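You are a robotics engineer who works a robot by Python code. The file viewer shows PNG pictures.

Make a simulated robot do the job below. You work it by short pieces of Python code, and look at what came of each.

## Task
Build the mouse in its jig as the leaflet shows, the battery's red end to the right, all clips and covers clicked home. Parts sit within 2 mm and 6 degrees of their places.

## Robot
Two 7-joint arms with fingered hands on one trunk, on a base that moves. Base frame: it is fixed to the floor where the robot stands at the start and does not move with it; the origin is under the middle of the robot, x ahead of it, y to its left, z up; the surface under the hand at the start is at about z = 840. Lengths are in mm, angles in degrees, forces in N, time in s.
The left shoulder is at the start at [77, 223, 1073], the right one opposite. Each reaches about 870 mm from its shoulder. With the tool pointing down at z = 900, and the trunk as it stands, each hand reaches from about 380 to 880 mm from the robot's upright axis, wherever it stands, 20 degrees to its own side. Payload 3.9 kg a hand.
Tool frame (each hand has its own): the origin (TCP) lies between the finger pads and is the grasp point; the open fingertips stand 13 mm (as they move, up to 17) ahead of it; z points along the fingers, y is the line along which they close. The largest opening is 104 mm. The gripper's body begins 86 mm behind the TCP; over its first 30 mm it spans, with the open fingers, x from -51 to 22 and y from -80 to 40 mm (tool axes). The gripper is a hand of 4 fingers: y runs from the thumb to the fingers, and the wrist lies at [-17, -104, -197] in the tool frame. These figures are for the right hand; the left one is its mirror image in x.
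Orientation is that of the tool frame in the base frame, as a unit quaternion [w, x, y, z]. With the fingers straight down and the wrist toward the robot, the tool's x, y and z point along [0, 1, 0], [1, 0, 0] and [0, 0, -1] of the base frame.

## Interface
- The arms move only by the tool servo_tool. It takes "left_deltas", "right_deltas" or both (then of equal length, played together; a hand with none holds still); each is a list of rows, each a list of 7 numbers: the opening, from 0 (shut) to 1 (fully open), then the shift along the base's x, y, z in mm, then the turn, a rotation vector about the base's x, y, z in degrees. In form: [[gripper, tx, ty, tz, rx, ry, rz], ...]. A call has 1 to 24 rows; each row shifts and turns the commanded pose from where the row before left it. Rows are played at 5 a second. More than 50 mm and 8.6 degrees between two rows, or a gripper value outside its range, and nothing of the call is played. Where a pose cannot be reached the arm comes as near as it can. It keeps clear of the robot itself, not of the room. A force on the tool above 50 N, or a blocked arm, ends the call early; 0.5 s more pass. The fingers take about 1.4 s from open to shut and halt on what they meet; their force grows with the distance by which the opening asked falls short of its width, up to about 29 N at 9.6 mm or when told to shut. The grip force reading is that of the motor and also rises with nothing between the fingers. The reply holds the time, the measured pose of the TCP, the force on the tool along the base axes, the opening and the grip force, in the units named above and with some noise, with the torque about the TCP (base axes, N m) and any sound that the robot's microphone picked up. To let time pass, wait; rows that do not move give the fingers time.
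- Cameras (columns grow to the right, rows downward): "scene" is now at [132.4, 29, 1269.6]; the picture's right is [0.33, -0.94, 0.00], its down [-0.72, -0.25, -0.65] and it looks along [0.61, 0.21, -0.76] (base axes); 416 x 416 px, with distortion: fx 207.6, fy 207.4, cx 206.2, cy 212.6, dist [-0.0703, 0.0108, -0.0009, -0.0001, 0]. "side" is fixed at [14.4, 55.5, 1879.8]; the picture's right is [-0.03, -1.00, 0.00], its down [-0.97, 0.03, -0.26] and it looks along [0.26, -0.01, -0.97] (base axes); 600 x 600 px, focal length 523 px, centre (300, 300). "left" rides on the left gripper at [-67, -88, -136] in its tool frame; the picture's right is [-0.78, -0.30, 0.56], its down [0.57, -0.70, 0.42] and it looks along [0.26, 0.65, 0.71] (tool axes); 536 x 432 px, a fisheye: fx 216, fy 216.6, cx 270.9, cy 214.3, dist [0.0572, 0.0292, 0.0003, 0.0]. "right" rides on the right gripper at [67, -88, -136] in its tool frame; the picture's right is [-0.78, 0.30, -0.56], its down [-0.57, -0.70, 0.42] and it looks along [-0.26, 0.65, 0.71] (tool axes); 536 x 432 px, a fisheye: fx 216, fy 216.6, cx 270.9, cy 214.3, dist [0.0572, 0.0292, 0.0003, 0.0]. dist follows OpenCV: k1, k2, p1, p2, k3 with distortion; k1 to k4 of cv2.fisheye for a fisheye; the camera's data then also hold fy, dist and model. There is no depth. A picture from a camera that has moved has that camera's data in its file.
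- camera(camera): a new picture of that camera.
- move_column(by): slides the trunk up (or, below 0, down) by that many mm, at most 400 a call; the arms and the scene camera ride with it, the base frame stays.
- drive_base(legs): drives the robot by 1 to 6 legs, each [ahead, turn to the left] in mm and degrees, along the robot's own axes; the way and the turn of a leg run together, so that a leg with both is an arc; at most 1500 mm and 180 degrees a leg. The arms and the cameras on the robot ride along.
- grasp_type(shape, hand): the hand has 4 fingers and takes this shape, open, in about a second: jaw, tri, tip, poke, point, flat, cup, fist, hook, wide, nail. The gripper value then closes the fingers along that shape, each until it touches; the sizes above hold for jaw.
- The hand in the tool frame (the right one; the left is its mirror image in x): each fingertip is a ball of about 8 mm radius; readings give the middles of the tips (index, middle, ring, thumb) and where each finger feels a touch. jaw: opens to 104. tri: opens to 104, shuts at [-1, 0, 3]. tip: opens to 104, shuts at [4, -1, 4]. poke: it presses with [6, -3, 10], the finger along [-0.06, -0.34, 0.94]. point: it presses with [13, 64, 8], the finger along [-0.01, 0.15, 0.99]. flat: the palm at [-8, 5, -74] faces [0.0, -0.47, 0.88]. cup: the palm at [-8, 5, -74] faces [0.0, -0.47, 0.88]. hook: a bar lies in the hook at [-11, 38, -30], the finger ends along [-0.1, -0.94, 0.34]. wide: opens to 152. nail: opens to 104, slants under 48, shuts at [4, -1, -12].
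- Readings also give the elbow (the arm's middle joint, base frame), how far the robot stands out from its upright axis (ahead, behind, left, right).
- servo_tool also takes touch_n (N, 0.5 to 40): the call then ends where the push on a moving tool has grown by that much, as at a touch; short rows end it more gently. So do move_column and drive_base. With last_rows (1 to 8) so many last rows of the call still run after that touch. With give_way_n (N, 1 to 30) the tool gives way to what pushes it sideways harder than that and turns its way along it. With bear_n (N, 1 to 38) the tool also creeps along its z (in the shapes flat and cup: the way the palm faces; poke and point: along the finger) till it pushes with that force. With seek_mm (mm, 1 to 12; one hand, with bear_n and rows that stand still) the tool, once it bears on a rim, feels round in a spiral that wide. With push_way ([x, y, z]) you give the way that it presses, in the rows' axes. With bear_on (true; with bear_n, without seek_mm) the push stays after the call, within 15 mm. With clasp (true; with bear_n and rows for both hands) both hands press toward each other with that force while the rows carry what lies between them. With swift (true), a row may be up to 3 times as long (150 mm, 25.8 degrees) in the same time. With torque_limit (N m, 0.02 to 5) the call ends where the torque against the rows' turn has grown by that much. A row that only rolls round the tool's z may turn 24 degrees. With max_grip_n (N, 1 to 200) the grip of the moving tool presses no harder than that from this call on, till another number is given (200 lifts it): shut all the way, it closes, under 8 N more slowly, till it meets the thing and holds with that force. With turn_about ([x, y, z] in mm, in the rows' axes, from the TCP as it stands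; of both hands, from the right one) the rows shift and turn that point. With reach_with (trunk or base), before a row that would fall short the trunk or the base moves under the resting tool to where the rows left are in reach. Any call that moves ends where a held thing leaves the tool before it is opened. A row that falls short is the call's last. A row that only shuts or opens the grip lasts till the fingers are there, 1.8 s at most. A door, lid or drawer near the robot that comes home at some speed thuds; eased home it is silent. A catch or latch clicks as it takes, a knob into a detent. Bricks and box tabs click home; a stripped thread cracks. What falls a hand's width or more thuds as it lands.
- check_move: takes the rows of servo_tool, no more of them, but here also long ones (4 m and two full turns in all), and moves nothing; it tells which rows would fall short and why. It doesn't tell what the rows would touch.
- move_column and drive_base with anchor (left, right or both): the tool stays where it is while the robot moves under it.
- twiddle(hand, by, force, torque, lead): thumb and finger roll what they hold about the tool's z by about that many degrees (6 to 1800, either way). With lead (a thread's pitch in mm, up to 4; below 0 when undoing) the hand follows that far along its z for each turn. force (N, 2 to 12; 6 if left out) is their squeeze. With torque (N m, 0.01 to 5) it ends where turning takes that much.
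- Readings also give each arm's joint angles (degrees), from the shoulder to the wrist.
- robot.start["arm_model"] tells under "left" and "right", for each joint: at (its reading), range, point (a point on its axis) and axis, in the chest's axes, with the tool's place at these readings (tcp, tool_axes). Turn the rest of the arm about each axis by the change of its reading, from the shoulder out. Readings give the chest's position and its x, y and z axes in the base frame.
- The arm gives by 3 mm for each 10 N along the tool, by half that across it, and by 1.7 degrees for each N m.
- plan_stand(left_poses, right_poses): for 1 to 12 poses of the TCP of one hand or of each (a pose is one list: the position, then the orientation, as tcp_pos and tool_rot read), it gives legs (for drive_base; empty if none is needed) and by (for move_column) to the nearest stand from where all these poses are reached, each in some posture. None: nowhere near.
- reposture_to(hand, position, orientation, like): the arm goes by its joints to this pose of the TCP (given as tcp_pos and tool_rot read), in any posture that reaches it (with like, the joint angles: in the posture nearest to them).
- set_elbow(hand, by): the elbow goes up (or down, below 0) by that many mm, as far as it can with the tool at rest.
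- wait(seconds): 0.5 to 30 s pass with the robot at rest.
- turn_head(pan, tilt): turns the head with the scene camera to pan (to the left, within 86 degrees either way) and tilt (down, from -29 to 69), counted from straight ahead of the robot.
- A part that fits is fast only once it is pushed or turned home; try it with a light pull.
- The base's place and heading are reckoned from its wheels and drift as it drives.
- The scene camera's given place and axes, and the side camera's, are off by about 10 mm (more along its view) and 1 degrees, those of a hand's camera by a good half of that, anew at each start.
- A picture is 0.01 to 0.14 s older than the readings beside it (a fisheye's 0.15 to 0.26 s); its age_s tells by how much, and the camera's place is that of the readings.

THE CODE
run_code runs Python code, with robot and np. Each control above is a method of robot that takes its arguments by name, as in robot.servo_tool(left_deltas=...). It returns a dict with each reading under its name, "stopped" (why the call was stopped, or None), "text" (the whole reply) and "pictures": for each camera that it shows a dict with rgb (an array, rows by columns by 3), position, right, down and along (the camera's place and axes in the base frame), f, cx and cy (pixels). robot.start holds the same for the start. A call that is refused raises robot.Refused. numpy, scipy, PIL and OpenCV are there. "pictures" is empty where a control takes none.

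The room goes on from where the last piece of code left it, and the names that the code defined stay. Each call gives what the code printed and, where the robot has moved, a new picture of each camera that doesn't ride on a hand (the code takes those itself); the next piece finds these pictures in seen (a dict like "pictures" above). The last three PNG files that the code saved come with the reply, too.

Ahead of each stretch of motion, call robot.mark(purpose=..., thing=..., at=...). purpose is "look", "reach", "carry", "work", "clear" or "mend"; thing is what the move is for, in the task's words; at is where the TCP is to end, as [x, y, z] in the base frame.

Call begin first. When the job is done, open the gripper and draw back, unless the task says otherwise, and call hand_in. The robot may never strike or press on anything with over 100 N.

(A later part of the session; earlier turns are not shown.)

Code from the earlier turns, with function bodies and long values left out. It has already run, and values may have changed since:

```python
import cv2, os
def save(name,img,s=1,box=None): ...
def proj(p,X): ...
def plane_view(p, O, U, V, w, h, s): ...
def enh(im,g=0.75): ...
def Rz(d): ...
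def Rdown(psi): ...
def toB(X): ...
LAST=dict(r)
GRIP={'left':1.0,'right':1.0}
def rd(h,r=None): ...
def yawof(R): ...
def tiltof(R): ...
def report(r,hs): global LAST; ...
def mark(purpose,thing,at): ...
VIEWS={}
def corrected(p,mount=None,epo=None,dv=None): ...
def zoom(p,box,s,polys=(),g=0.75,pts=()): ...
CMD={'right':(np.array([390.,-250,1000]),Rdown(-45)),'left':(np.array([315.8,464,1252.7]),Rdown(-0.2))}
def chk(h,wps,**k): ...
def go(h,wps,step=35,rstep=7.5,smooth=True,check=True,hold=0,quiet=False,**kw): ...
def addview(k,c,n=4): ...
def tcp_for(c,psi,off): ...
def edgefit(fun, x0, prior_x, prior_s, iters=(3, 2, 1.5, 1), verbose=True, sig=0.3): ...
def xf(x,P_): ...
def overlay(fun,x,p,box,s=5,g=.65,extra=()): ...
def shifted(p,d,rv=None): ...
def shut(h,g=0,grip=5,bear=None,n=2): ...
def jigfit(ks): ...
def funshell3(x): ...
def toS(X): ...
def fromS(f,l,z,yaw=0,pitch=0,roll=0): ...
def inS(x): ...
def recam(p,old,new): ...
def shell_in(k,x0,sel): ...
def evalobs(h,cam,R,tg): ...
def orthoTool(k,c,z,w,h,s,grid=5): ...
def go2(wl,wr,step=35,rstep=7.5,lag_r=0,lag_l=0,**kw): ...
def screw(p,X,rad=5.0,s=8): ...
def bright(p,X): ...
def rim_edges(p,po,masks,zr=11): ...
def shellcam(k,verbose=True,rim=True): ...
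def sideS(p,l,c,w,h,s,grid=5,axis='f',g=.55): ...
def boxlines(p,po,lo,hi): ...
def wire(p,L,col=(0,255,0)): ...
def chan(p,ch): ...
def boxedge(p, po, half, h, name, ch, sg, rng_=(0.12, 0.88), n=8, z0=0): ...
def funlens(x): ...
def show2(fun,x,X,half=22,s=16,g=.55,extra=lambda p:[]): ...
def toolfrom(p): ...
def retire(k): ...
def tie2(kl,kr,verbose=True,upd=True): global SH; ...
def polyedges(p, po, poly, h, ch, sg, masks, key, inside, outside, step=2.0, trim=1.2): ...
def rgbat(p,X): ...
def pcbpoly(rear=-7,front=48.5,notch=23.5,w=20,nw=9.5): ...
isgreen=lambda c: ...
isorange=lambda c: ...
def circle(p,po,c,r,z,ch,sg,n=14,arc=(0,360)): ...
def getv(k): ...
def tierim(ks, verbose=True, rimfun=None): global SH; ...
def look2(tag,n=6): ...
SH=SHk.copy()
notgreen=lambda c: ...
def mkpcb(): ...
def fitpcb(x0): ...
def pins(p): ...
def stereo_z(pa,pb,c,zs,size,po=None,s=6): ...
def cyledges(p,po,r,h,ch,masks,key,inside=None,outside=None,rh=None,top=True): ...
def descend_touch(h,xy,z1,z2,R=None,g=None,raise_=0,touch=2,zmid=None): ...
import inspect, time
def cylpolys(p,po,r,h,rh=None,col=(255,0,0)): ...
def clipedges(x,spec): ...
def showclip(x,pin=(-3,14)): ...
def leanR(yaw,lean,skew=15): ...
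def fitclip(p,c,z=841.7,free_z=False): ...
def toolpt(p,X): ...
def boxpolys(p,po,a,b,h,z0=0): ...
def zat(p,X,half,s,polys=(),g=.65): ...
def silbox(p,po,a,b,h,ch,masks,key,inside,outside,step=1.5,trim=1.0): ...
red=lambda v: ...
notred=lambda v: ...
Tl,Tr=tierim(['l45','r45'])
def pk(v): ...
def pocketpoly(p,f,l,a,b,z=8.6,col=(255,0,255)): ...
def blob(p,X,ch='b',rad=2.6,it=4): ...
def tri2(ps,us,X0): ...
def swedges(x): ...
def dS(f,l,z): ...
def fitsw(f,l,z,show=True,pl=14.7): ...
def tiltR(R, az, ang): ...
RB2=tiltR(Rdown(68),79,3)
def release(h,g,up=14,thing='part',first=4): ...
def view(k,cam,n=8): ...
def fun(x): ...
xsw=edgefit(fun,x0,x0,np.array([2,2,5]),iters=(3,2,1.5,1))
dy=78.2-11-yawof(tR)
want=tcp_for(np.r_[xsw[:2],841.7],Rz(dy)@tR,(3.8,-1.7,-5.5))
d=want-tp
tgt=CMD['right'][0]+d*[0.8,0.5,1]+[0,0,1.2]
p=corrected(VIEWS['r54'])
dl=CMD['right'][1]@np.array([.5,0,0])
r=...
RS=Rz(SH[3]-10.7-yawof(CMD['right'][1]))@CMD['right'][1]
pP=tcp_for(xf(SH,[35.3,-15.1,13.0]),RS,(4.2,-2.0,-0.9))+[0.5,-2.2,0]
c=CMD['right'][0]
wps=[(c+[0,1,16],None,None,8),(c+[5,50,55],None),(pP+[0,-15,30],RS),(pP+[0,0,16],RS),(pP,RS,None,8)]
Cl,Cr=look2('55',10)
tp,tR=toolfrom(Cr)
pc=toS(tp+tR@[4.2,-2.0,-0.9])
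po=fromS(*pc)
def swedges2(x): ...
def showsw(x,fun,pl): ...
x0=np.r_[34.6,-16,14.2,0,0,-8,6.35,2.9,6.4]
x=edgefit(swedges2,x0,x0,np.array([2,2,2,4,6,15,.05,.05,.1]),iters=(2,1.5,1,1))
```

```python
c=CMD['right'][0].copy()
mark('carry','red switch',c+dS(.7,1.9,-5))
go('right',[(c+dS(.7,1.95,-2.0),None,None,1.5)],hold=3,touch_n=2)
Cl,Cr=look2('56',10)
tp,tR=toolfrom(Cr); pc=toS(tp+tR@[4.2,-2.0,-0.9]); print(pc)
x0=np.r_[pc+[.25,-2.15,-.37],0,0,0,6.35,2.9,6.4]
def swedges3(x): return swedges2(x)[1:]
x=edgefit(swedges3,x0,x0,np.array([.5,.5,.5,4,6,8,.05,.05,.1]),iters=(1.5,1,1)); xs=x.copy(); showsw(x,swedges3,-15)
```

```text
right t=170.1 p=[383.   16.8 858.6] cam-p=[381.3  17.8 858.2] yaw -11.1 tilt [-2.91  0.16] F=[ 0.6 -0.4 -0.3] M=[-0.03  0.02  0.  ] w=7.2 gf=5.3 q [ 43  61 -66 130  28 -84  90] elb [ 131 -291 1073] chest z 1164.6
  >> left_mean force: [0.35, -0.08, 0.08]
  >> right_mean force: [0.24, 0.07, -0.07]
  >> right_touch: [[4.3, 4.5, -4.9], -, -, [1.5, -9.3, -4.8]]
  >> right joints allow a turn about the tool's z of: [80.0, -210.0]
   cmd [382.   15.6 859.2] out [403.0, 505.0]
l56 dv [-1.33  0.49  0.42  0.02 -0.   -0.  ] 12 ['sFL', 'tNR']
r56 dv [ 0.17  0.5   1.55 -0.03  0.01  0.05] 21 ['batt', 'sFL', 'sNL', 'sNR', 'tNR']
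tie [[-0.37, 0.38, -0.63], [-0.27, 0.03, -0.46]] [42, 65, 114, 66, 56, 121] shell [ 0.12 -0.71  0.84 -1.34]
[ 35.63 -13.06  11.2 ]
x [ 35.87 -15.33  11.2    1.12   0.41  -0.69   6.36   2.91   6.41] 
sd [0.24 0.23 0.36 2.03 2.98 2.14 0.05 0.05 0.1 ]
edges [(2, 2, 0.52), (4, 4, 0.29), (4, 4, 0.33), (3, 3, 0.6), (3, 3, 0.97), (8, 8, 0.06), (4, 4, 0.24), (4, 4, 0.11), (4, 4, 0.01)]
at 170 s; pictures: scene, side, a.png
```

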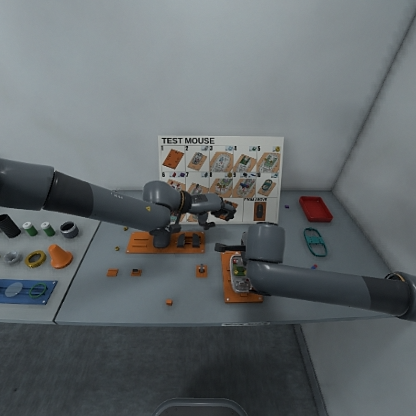

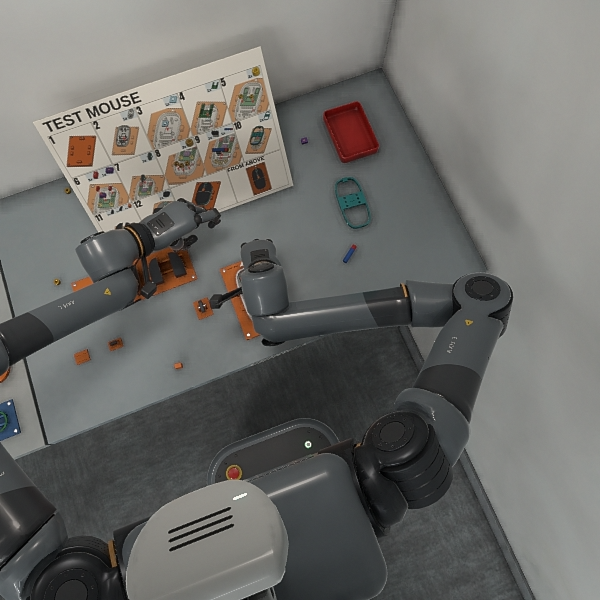

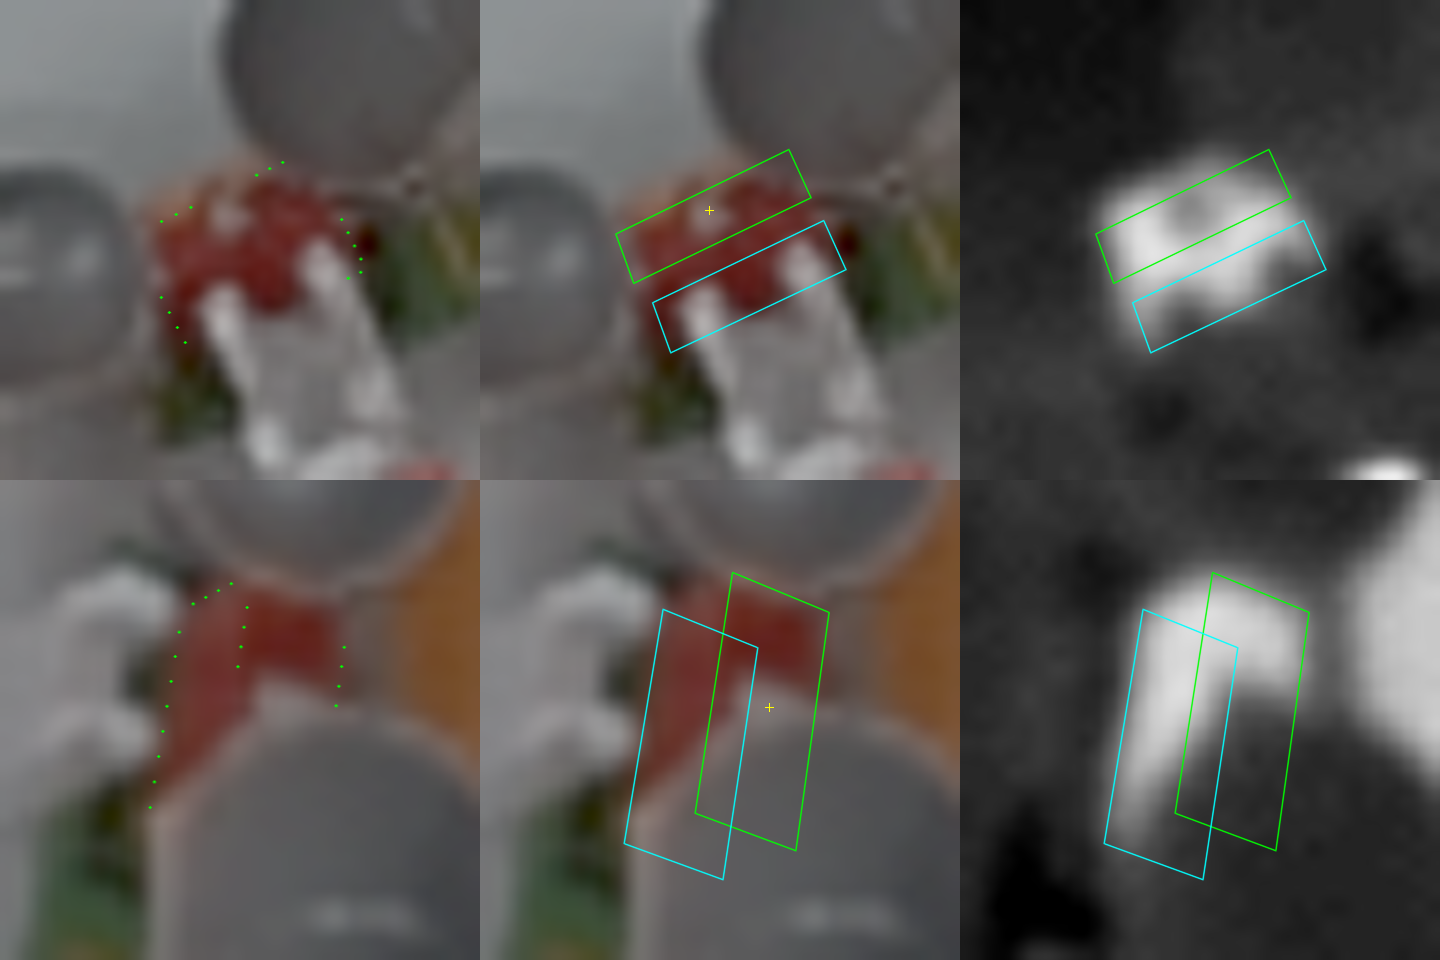

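```python
def press(h,dxy,depth,touch,step=1.0,first=0.5):
    c=CMD[h][0].copy(); z0=rd(h)[0][2]; d=dS(dxy[0],dxy[1],0)
    r=go(h,[(c+d-[0,0,first],None,None,1.5),(c+d-[0,0,depth],None,None,step)],smooth=False,touch_n=touch)
    if r['stopped']: CMD[h]=(np.r_[(c+d)[:2],rd(h)[0][2]],CMD_R(h,r))
    print('sank',round(rd(h)[0][2]-z0,1)); return r
def press(h,dxy,depth,touch,step=1.0,first=0.5):
    c,R=CMD[h]; c=c.copy(); z0=rd(h)[0][2]; d=dS(dxy[0],dxy[1],0)
    r=go(h,[(c+d-[0,0,first],None,None,1.5),(c+d-[0,0,depth],None,None,step)],smooth=False,touch_n=touch)
    if r['stopped']: CMD[h]=(np.r_[(c+d)[:2],rd(h)[0][2]],R)
    print('sank',round(rd(h)[0][2]-z0,1)); return r
mark('work','red switch',CMD['right'][0]+dS(-.4,.2,-3.3))
r=press('right',(-.4,.2),7,4.5)
time.sleep(.3)
Cl,Cr=look2('57',10)
tp,tR=toolfrom(Cr); pc=toS(tp+tR@[4.2,-2.0,-0.9]); print(pc+[.25,-2.15,-.37])
x0=np.r_[pc+[.25,-2.15,-.37],0,0,0,6.35,2.9,6.4]; showsw(x0,swedges3,-15)
```

```text
right t=171.8 p=[381.9  17.3 856.2] cam-p=[380.4  19.5 855.5] yaw -11.1 tilt [-2.8   0.24] F=[ 0.3 -0.   4.5] M=[ 0.02  0.03 -0.01] w=7.6 gf=5.2 q [ 43  61 -67 130  27 -84  90] elb [ 129 -292 1071] chest z 1164.4
  >> right_touch: [[3.6, 4.3, -6.0], -, -, [2.0, -8.9, -6.0]]
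  >> right joints allow a turn about the tool's z of: [80.0, -200.0]
  >> heard: snap
   cmd [381.6  15.8 852.2] out [403.0, 504.0]
sank -2.4
l57 dv [-1.58 -0.43  0.4   0.04  0.04 -0.  ] 12 ['sFL', 'tNR']
r57 dv [ 1.06 -0.52  0.49 -0.06  0.07  0.04] 20 ['batt', 'sFL', 'sNL', 'sNR', 'tNR']
tie [[-0.21, 0.26, -0.42], [-0.08, -0.31, -0.45]] [42, 65, 115, 62, 56, 118] shell [ 0.27 -0.69  0.84 -1.16]
[ 35.49 -14.83   7.08]
at 172 s; pictures: scene, side, a.png
```

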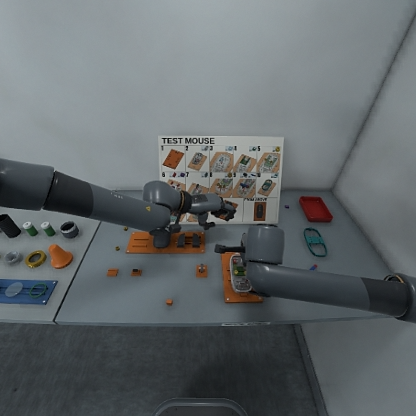

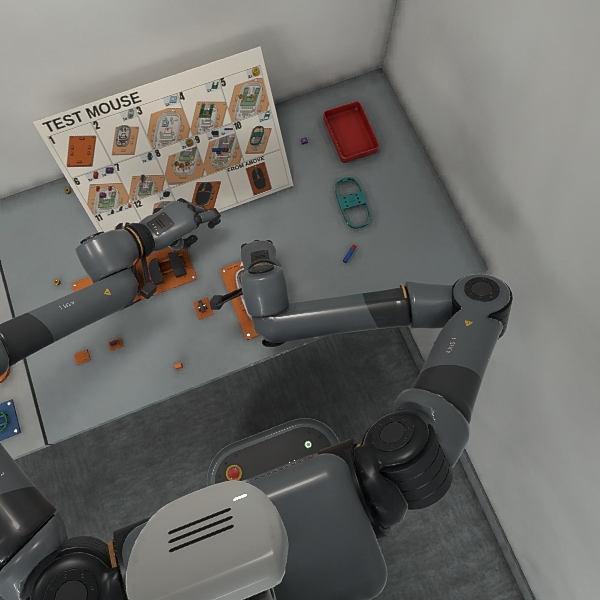

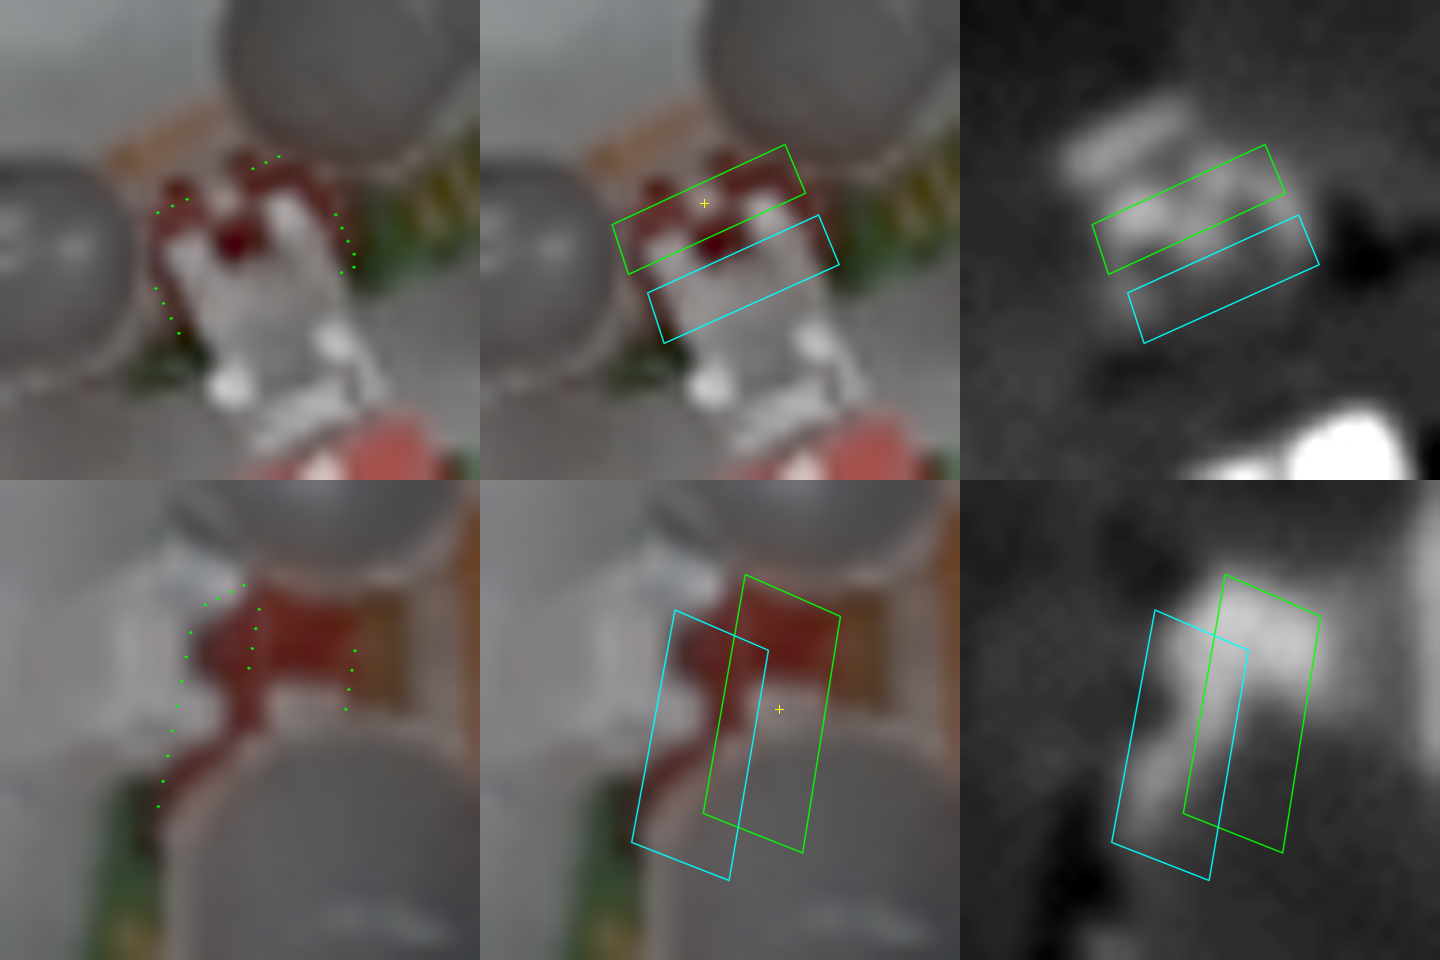

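```python
cC=np.array([651.5,-188,841.7]); vs=[]; ims=[]
for k,v in [(k,corrected(VIEWS[k])) for k in ['r1','r8','r13','r14','r17','r21','r26','r34']]+[('r45',Tr)]:
    u=proj(v,cC); d=np.linalg.norm(v['position']-cC)
    if 15<u[0]<520 and 15<u[1]<415 and d<420:
        print(k,round(d),np.round(v['position'])); im=zat(v,cC+[0,0,3],15,10,boxpolys(v,np.r_[cC,0,0,0],6,7,5)); cv2.putText(im,k,(3,14),0,.5,(255,255,0),1); ims.append(im)
while len(ims)%4: ims.append(ims[0]*0)
save('a.png',np.vstack([np.hstack(ims[i:i+4]) for i in range(0,len(ims),4)]))
for k in ['r14','r17']: print(k,VIEWS[k]['cmd'][0],yawof(VIEWS[k]['cmd'][1]),tiltof(VIEWS[k]['cmd'][1]))
save('b.png',np.hstack([enh(VIEWS[k]['rgb'],.7) for k in ['r14','r17']]),1.4)
```

```text
r1 401 [ 375. -145. 1129.]
r14 214 [ 560.  -78. 1001.]
r17 212 [560. -79. 998.]
r34 279 [ 427. -115.  990.]
r45 312 [ 376. -155.  985.]
r14 [ 604. -173.  872.] -28.0 [0. 0.]
r17 [ 605.8890114  -174.45949634  871.        ] -27.327071732036025 [-0.17 -0.19]
at 172 s; pictures: a.png, b.png
```

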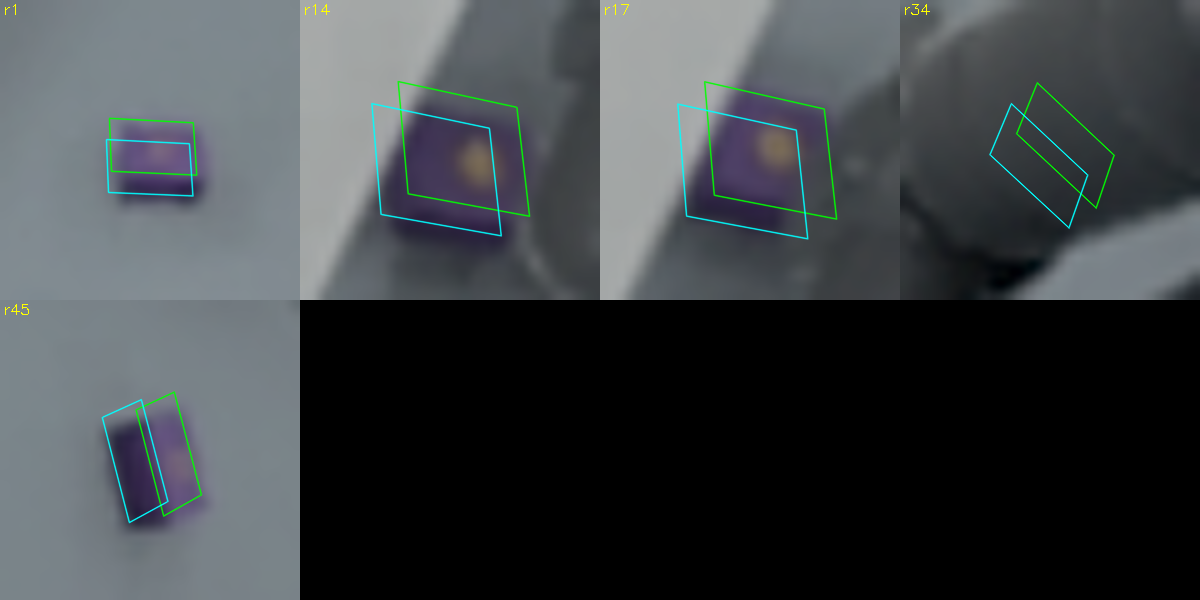

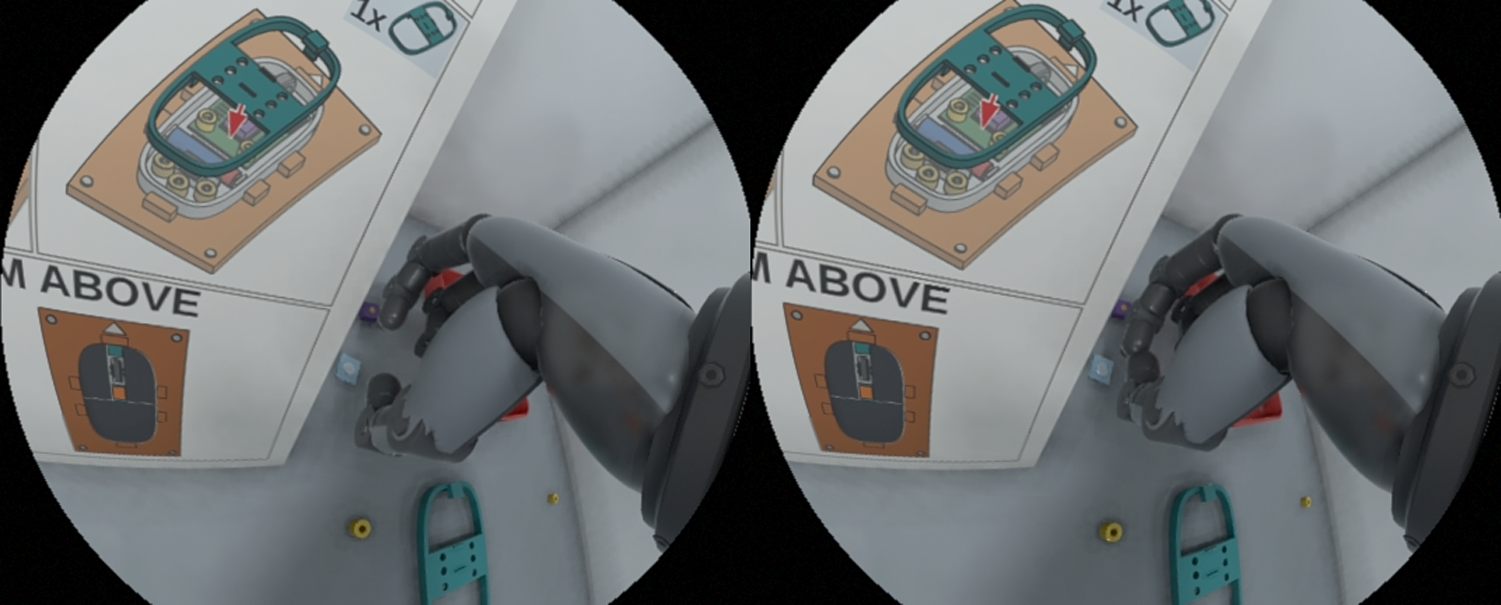

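```python
tp,tR=toolfrom(Cr)
def toolside(p,x,c,w,h,s,tp,tR,grid=5,g=.5):
    O_=tp+tR@[x,c[0],c[1]]; im=enh(plane_view(p,O_,-tR[:,1],-tR[:,2],w,h,s),g).copy()
    for z in np.arange(np.ceil((c[1]-h/2)/grid)*grid,c[1]+h/2,grid):
        r_=int(round((z-c[1]+h/2)*s-.5)); cv2.putText(im,'%g'%z,(2,r_+4),0,.4,(255,255,0),1)
        for y in np.arange(np.ceil((c[0]-w/2)/grid)*grid,c[0]+w/2,grid):
            q=int(round((c[0]+w/2-y)*s-.5)); cv2.drawMarker(im,(q,r_),(255,255,0),cv2.MARKER_CROSS,5,1); cv2.putText(im,'%g'%y,(q-8,12),0,.4,(255,255,0),1)
    return im
save('a.png',np.vstack([toolside(p,11,(0,-17),110,44,12,tp,tR) for p in (Cl,Cr)]))
save('b.png',np.vstack([toolside(p,18,(0,-17),110,44,12,tp,tR) for p in (Cl,Cr)]))
```

```text
at 172 s; pictures: a.png, b.png
```

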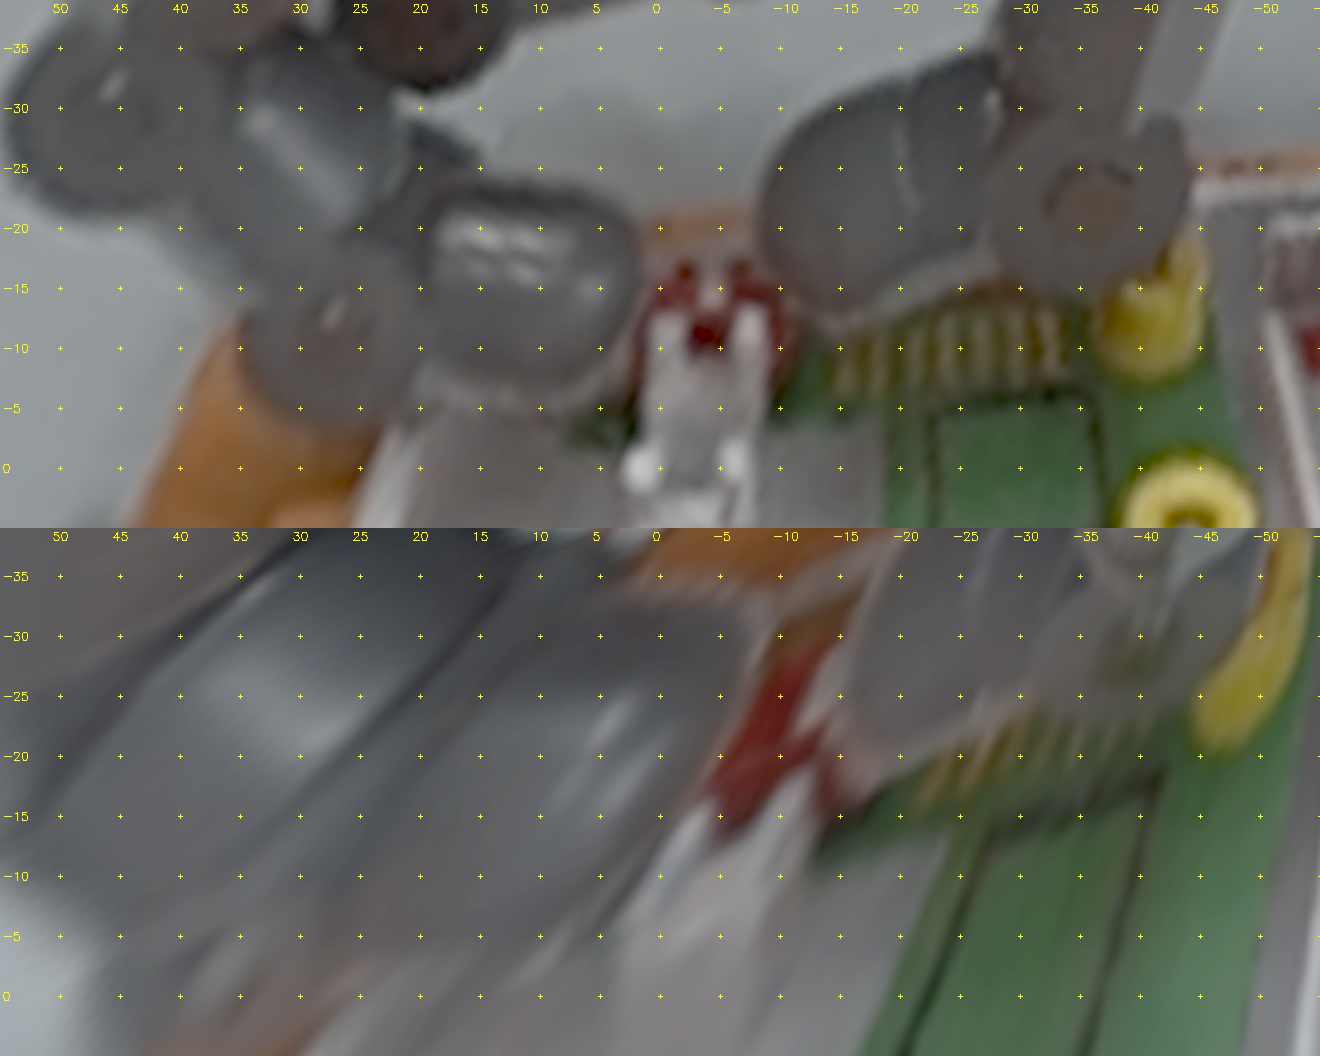

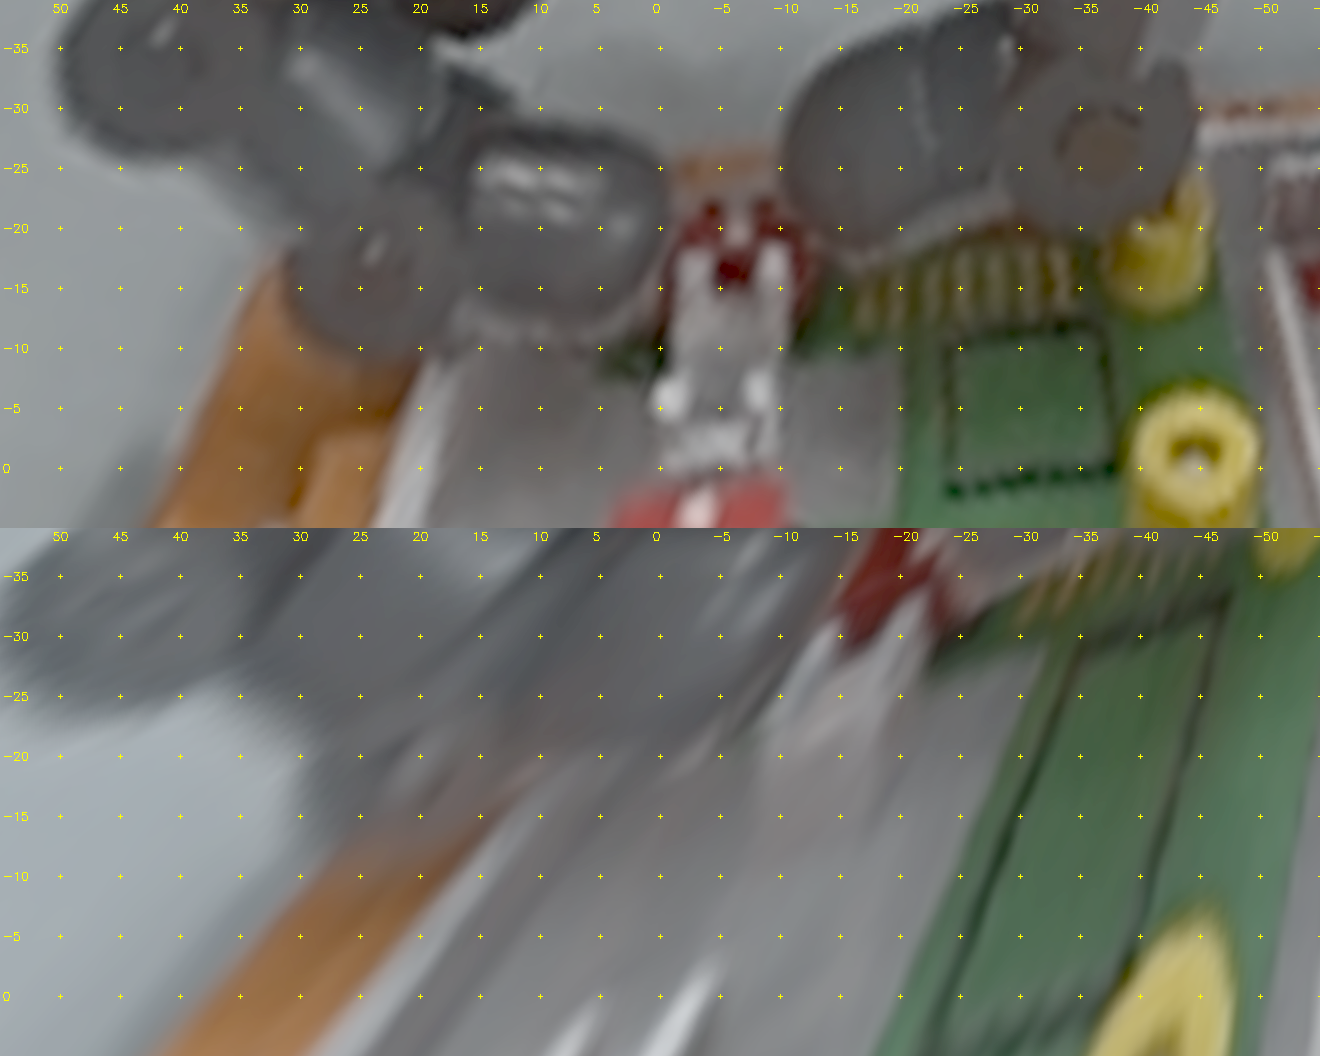

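```python
cC=np.array([650,-189.5,840.3]); RC=tiltR(Rdown(-11),180,8); pC=tcp_for(cC+[0,0,2],RC,(3.8,-1.7,-4.6)); print(pC,'cam',pC+RC@[67,-88,-136])
c=CMD['right'][0].copy(); CMD_=CMD['right']; CMD['right']=(c+[0,0,17],CMD_[1])
wps=[(c+[8,-25,45],None,0.13),(np.array([480,-150,895]),RC,0.17),(pC+[-45,0,45],RC,0.17),(pC+[0,0,18],RC,0.17,20)]
ok=chk('right',wps); CMD['right']=CMD_
assert ok
mark('clear','red switch',c+[0,0,17])
r=robot.servo_tool(right_deltas=[[0.11,0,0,2.5,0,0,0],[0.11,0,0,4.5,0,0,0],[0.11,0,0,10,0,0,0]]); GRIP['right']=.11; CMD['right']=(c+[0,0,17],CMD_[1]); report(r,['right'])
mark('reach','purple chip',pC+[0,0,18])
go('right',wps,hold=2)
p=view('r58','right'); q=view('l58','left')
save('a.png',np.hstack([zat(p,cC+[0,0,4],25,14,boxpolys(p,np.r_[cC[:2],841.7,0,0,0],6,7,5.8)),zat(q,xf(SH,[10,0,8]),50,7)])); save('b.png',enh(p['rgb'],.7),2)
```

```text
[ 651.57470435 -193.55455859  837.87610343] cam [ 559.76443347 -110.99434571  962.30956119]
15 rows: every row is in reach
right t=172.9 p=[382.4  16.3 868.2] cam-p=[381.9  19.2 870.6] yaw -11.0 tilt [-2.83  0.17] F=[ 0.8 -0.8  0.1] M=[ 0.03 -0.02 -0.01] w=12.0 gf=0.1 q [ 44  61 -65 131  29 -85  90] elb [ 130 -293 1079] chest z 1164.3
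  >> right joints allow a turn about the tool's z of: [80.0, -250.0]
right t=176.4 p=[ 650.9 -192.3  856.3] cam-p=[ 651.1 -189.8  858. ] yaw -11.3 tilt [8.   0.19] F=[ 0.4 -0.4  1.2] M=[-0.02  0.03  0.  ] w=17.5 gf=0.1 q [ 54  53 -61  68  42 -42  54] elb [ 178 -252 1086] chest z 1165.8
  >> left_mean force: [-0.06, 0.29, -0.36]
  >> right_mean force: [0.42, -0.19, 0.16]
  >> right joints allow a turn about the tool's z of: [70.0, -20.0]
   cmd [ 651.6 -193.6  855.9] out [403.0, 469.0]
r58 dv [0. 0. 0. 0. 0. 0.] 0 []
l58 dv [-1.2   0.17  0.14  0.03  0.05  0.03] 12 ['sFL', 'tNR']
at 176 s; pictures: scene, side, a.png, b.png
```

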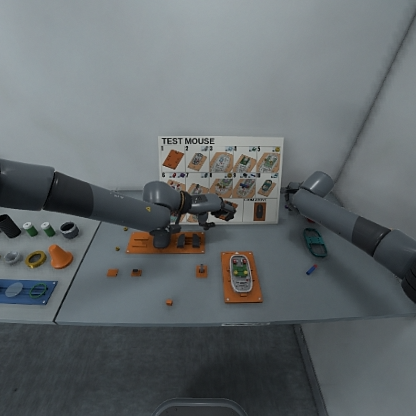

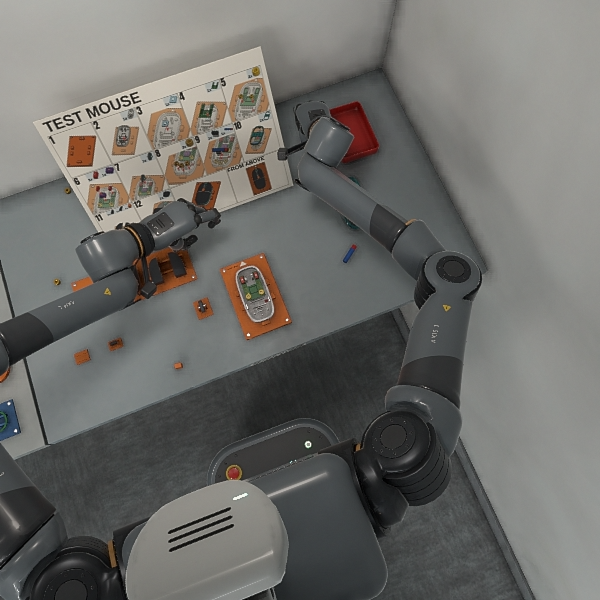

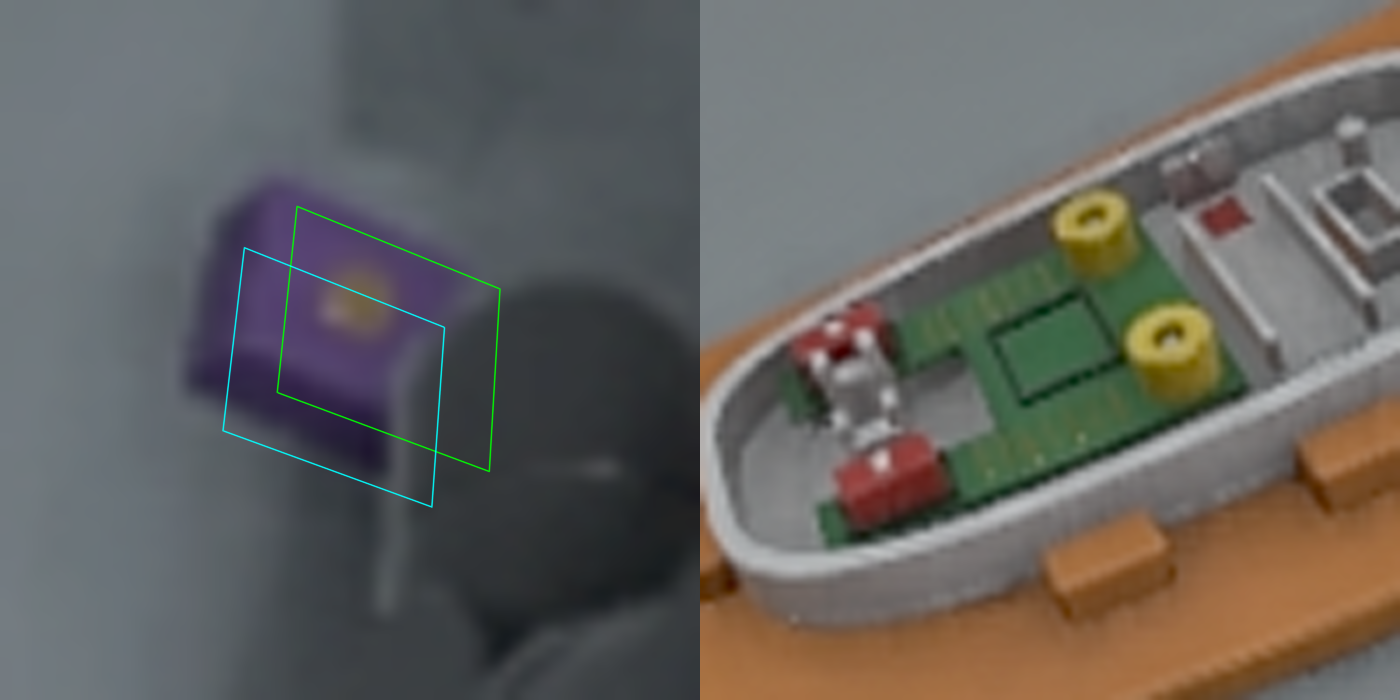

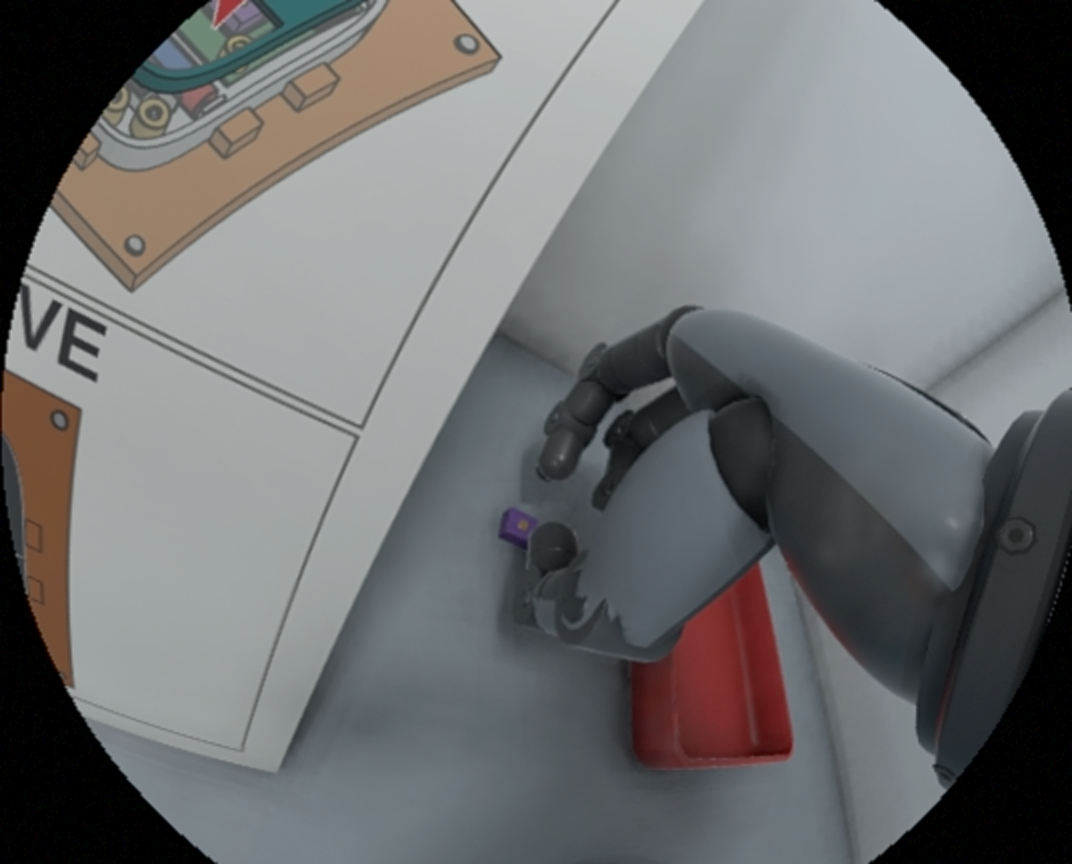

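```python
p=shifted(p,np.array([0,0,-1.0]),np.zeros(3))
def fun(x):
    po=np.r_[x[:2],841.7,x[2],0,0]; hf=(x[3],x[4]); h=x[5]
    return [boxedge(p,po,hf,h,'LU','y',1,(.15,.85)),boxedge(p,po,hf,h,'BU','y',1,(.3,.9)),boxedge(p,po,hf,h,'FT','g',1,(.15,.85)),boxedge(p,po,hf,h,'LTx','y',-1,(.15,.85)),boxedge(p,po,hf,h,'BTx','y',-1,(.35,.85)),boxedge(p,po,hf,h,'RT','g',1,(.7,.9),3)]
x0=np.r_[652.3,-187.3,0,6,7,5.8]; xch=edgefit(fun,x0,x0,np.array([2,2,5,.5,.5,1]),iters=(2,1.5,1))
c_=np.round(proj(p,np.r_[xch[:2],845])).astype(int); box=np.array([c_[0]-22,c_[1]-22,c_[0]+22,c_[1]+22]); a=overlay(fun,xch,p,box,16)
tp,tR=toolfrom(p); dy=xch[2]-11-yawof(tR); print(dy)
want=tcp_for(np.r_[xch[:2],841.7+1.8],Rz(dy)@tR,(3.6,-1.7,-5.5)); d=want-tp; print('d',d)
save('a.png',a)
```

```text
x [ 650.34 -186.04   -3.74    5.77    6.64    6.32] 
sd [0.16 0.19 1.41 0.11 0.17 0.24]
edges [(8, 8, 0.11), (8, 8, 0.02), (8, 8, 0.06), (8, 8, 0.19), (8, 8, 0.0), (3, 3, 0.2)]
-3.4329279452904444
d [  0.74321141  -0.13515225 -18.79087771]
at 176 s; pictures: a.png
```

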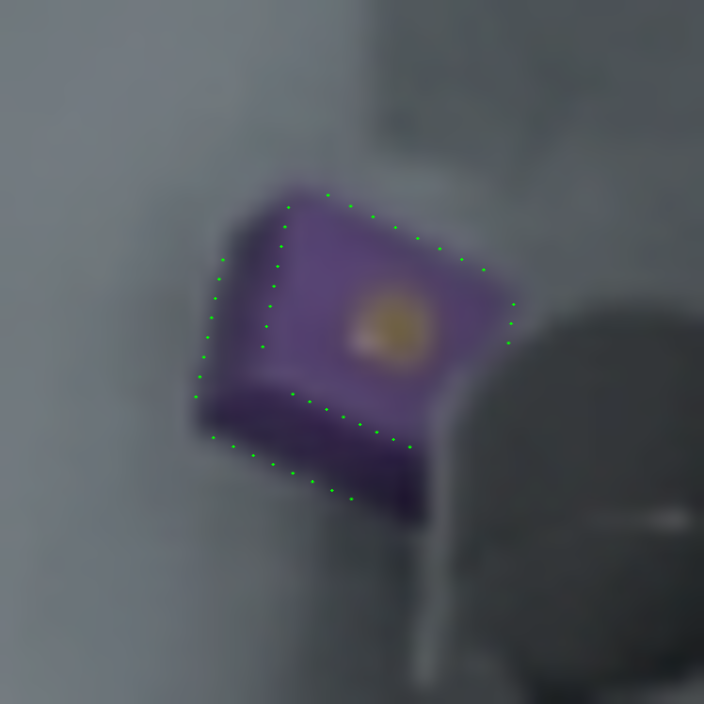

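```python
RC=Rz(-3)@RC
tgt=CMD['right'][0]+d+[0,0,.5]
mark('reach','purple chip',tgt)
r=descend_touch('right',tgt[:2],tgt[2]+3,tgt[2]-5,R=RC,touch=2)
time.sleep(.3)
addview('r59','right',8); p=corrected(VIEWS['r59']); retire('r59'); tp,tR=toolfrom(p)
pc=tp+tR@[3.6,-1.7,-5.5]; print('pinch',pc,yawof(tR)); print(LAST['right_fingertips'][::3])
po=np.r_[pc[:2],pc[2]-1.8,yawof(tR)+11,0,0]
save('a.png',np.hstack([zat(p,pc,22,16),zat(p,pc,22,16,boxpolys(p,po,5.8,6.65,6.3))]))
```

```text
right t=179.0 p=[ 652.4 -193.3  837.4] cam-p=[ 651.2 -191.2  837.6] yaw -14.4 tilt [ 7.9  -0.08] F=[ 0.6 -0.1  1.9] M=[-0.01  0.08  0.  ] w=18.2 gf=0.1 q [ 53  50 -62  65  38 -43  58] elb [ 181 -246 1074] chest z 1165.8
  >> right_touch: [-, -, -, [4.1, -20.4, -5.5]]
  >> right joints allow a turn about the tool's z of: [60.0, -30.0]
  >> stopped in row 10 (right hand): the force on the tool changed by as much as was asked; the commanded pose now lies on the row's line, as far along as the tool got
  STOPPED: stopped in row 10 (right hand): the force on the tool changed by as much as was asked; the commanded pose now lies on the row's line, as far along as the tool got
pinch [ 649.68490489 -187.33232159  842.90859414] -14.413180877615684
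[[9.4, 15.7, -11.5], [1.1, -17.6, -12.8]]
at 179 s; pictures: scene, side, a.png
```

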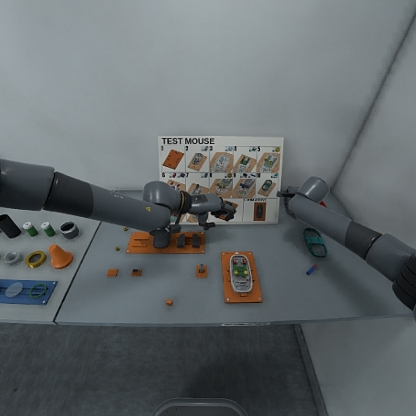

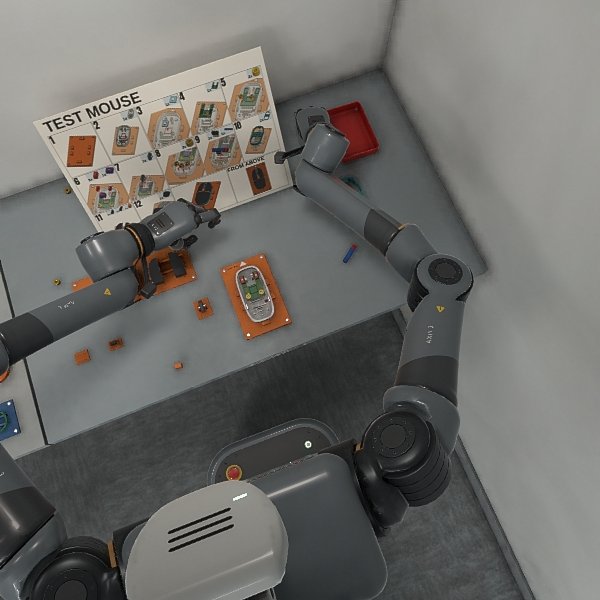

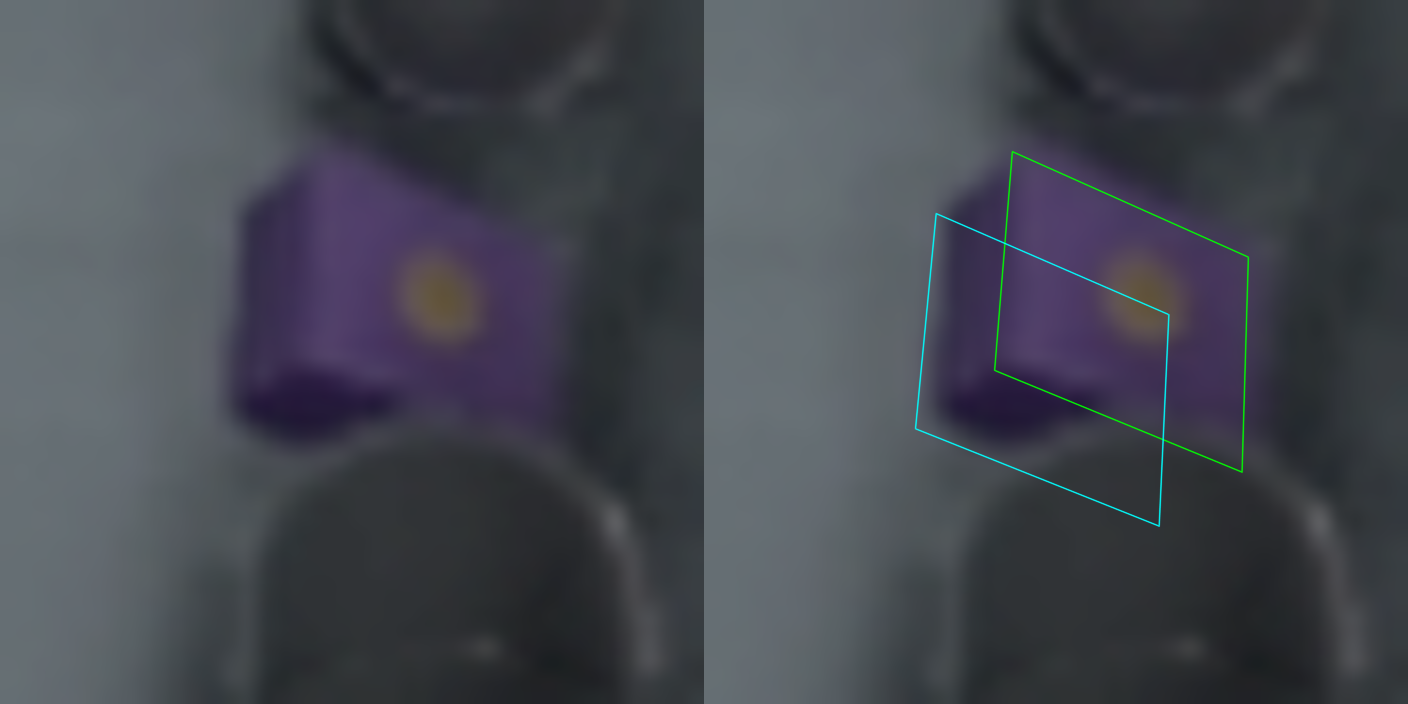

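```python
dl=np.array([0,0,3.0])
r=robot.servo_tool(right_deltas=[[0.17,0,0,3.0,0,0,0],[0,0,0,0,0,0,0],[0,0,0,0,0,0,0]],max_grip_n=5); GRIP['right']=0; report(r,['right'])
CMD['right']=(CMD['right'][0]+dl,CMD['right'][1])
assert 4<r['right_width']<9
RS=Rz(SH[3]-10.7-yawof(CMD['right'][1]))@CMD['right'][1]
pP=tcp_for(xf(SH,[9.4,0,14.0]),RS,(3.6,-2.5,-1.0))+[0.8,-2.0,0]; print(pP)
c=CMD['right'][0]
wps=[(c+[0,0,16],None,None,8),(c+[-50,0,50],None),(np.array([470,-130,895]),RS),(pP+[5,-15,30],RS),(pP+[0,0,16],RS),(pP,RS,None,8)]
assert chk('right',wps)
mark('carry','purple chip',pP)
go('right',wps,hold=3)
Cl,Cr=look2('60',10)
tp,tR=toolfrom(Cr); pc=toS(tp+tR@[3.6,-2.5,-1.0]); print(pc)
po=fromS(*pc)
save('a.png',np.vstack([np.hstack([zat(p,po[:3],20,14,g=.55),zat(p,po[:3],20,14,boxpolys(p,po,5.8,6.65,6.3)+pocketpoly(p,9.4,0,6.4,7.15),g=.55)]) for p in (Cl,Cr)]))
```

```text
right t=180.7 p=[ 652.7 -193.2  840.6] cam-p=[ 651.5 -191.1  840.1] yaw -14.4 tilt [ 7.99 -0.15] F=[-0.1 -0.2  1.1] M=[ 0.03 -0.02  0.01] w=5.8 gf=5.4 q [ 53  50 -61  66  38 -43  58] elb [ 181 -243 1078] chest z 1165.8
  >> left_mean force: [0.09, 0.5, 0.03]
  >> right_mean force: [0.16, -0.22, 0.27]
  >> right_touch: [[3.9, 4.6, -4.3], -, -, [3.9, -9.4, -6.7]]
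  >> right joints allow a turn about the tool's z of: [60.0, -30.0]
[357.13029476  29.71963787 862.36861519]
19 rows: every row is in reach
right t=185.3 p=[356.9  31.3 862.5] cam-p=[355.8  33.4 863.7] yaw -10.8 tilt [8.01 0.38] F=[-1.1 -0.1  0.3] M=[ 0.01 -0.01 -0.02] w=4.9 gf=4.6 q [ 34  58 -68 135   6 -87  94] elb [ 102 -292 1041] chest z 1166.4
  >> left_mean force: [-0.28, -0.32, 0.23]
  >> right_mean force: [0.26, 0.24, -0.31]
  >> right_touch: [[3.1, 3.4, -5.5], -, -, [2.9, -8.3, -7.4]]
  >> right joints allow a turn about the tool's z of: [30.0, -280.0]
   cmd [357.1  29.7 862.4] out [403.0, 506.0]
l60 dv [-1.61  0.    0.32  0.03  0.03  0.01] 12 ['sFL', 'tNR']
r60 dv [ 0.71 -0.6  -0.87 -0.08  0.01  0.02] 29 ['sNL', 'sNR', 'tNR']
tie [[-0.14, 0.14, -0.43], [-0.18, -0.18, -0.05]] [42, 65, 108, 37, 71, 114] shell [ 0.43 -0.68  0.84 -1.17]
[ 9.41  0.78 14.52]
at 185 s; pictures: scene, side, a.png
```

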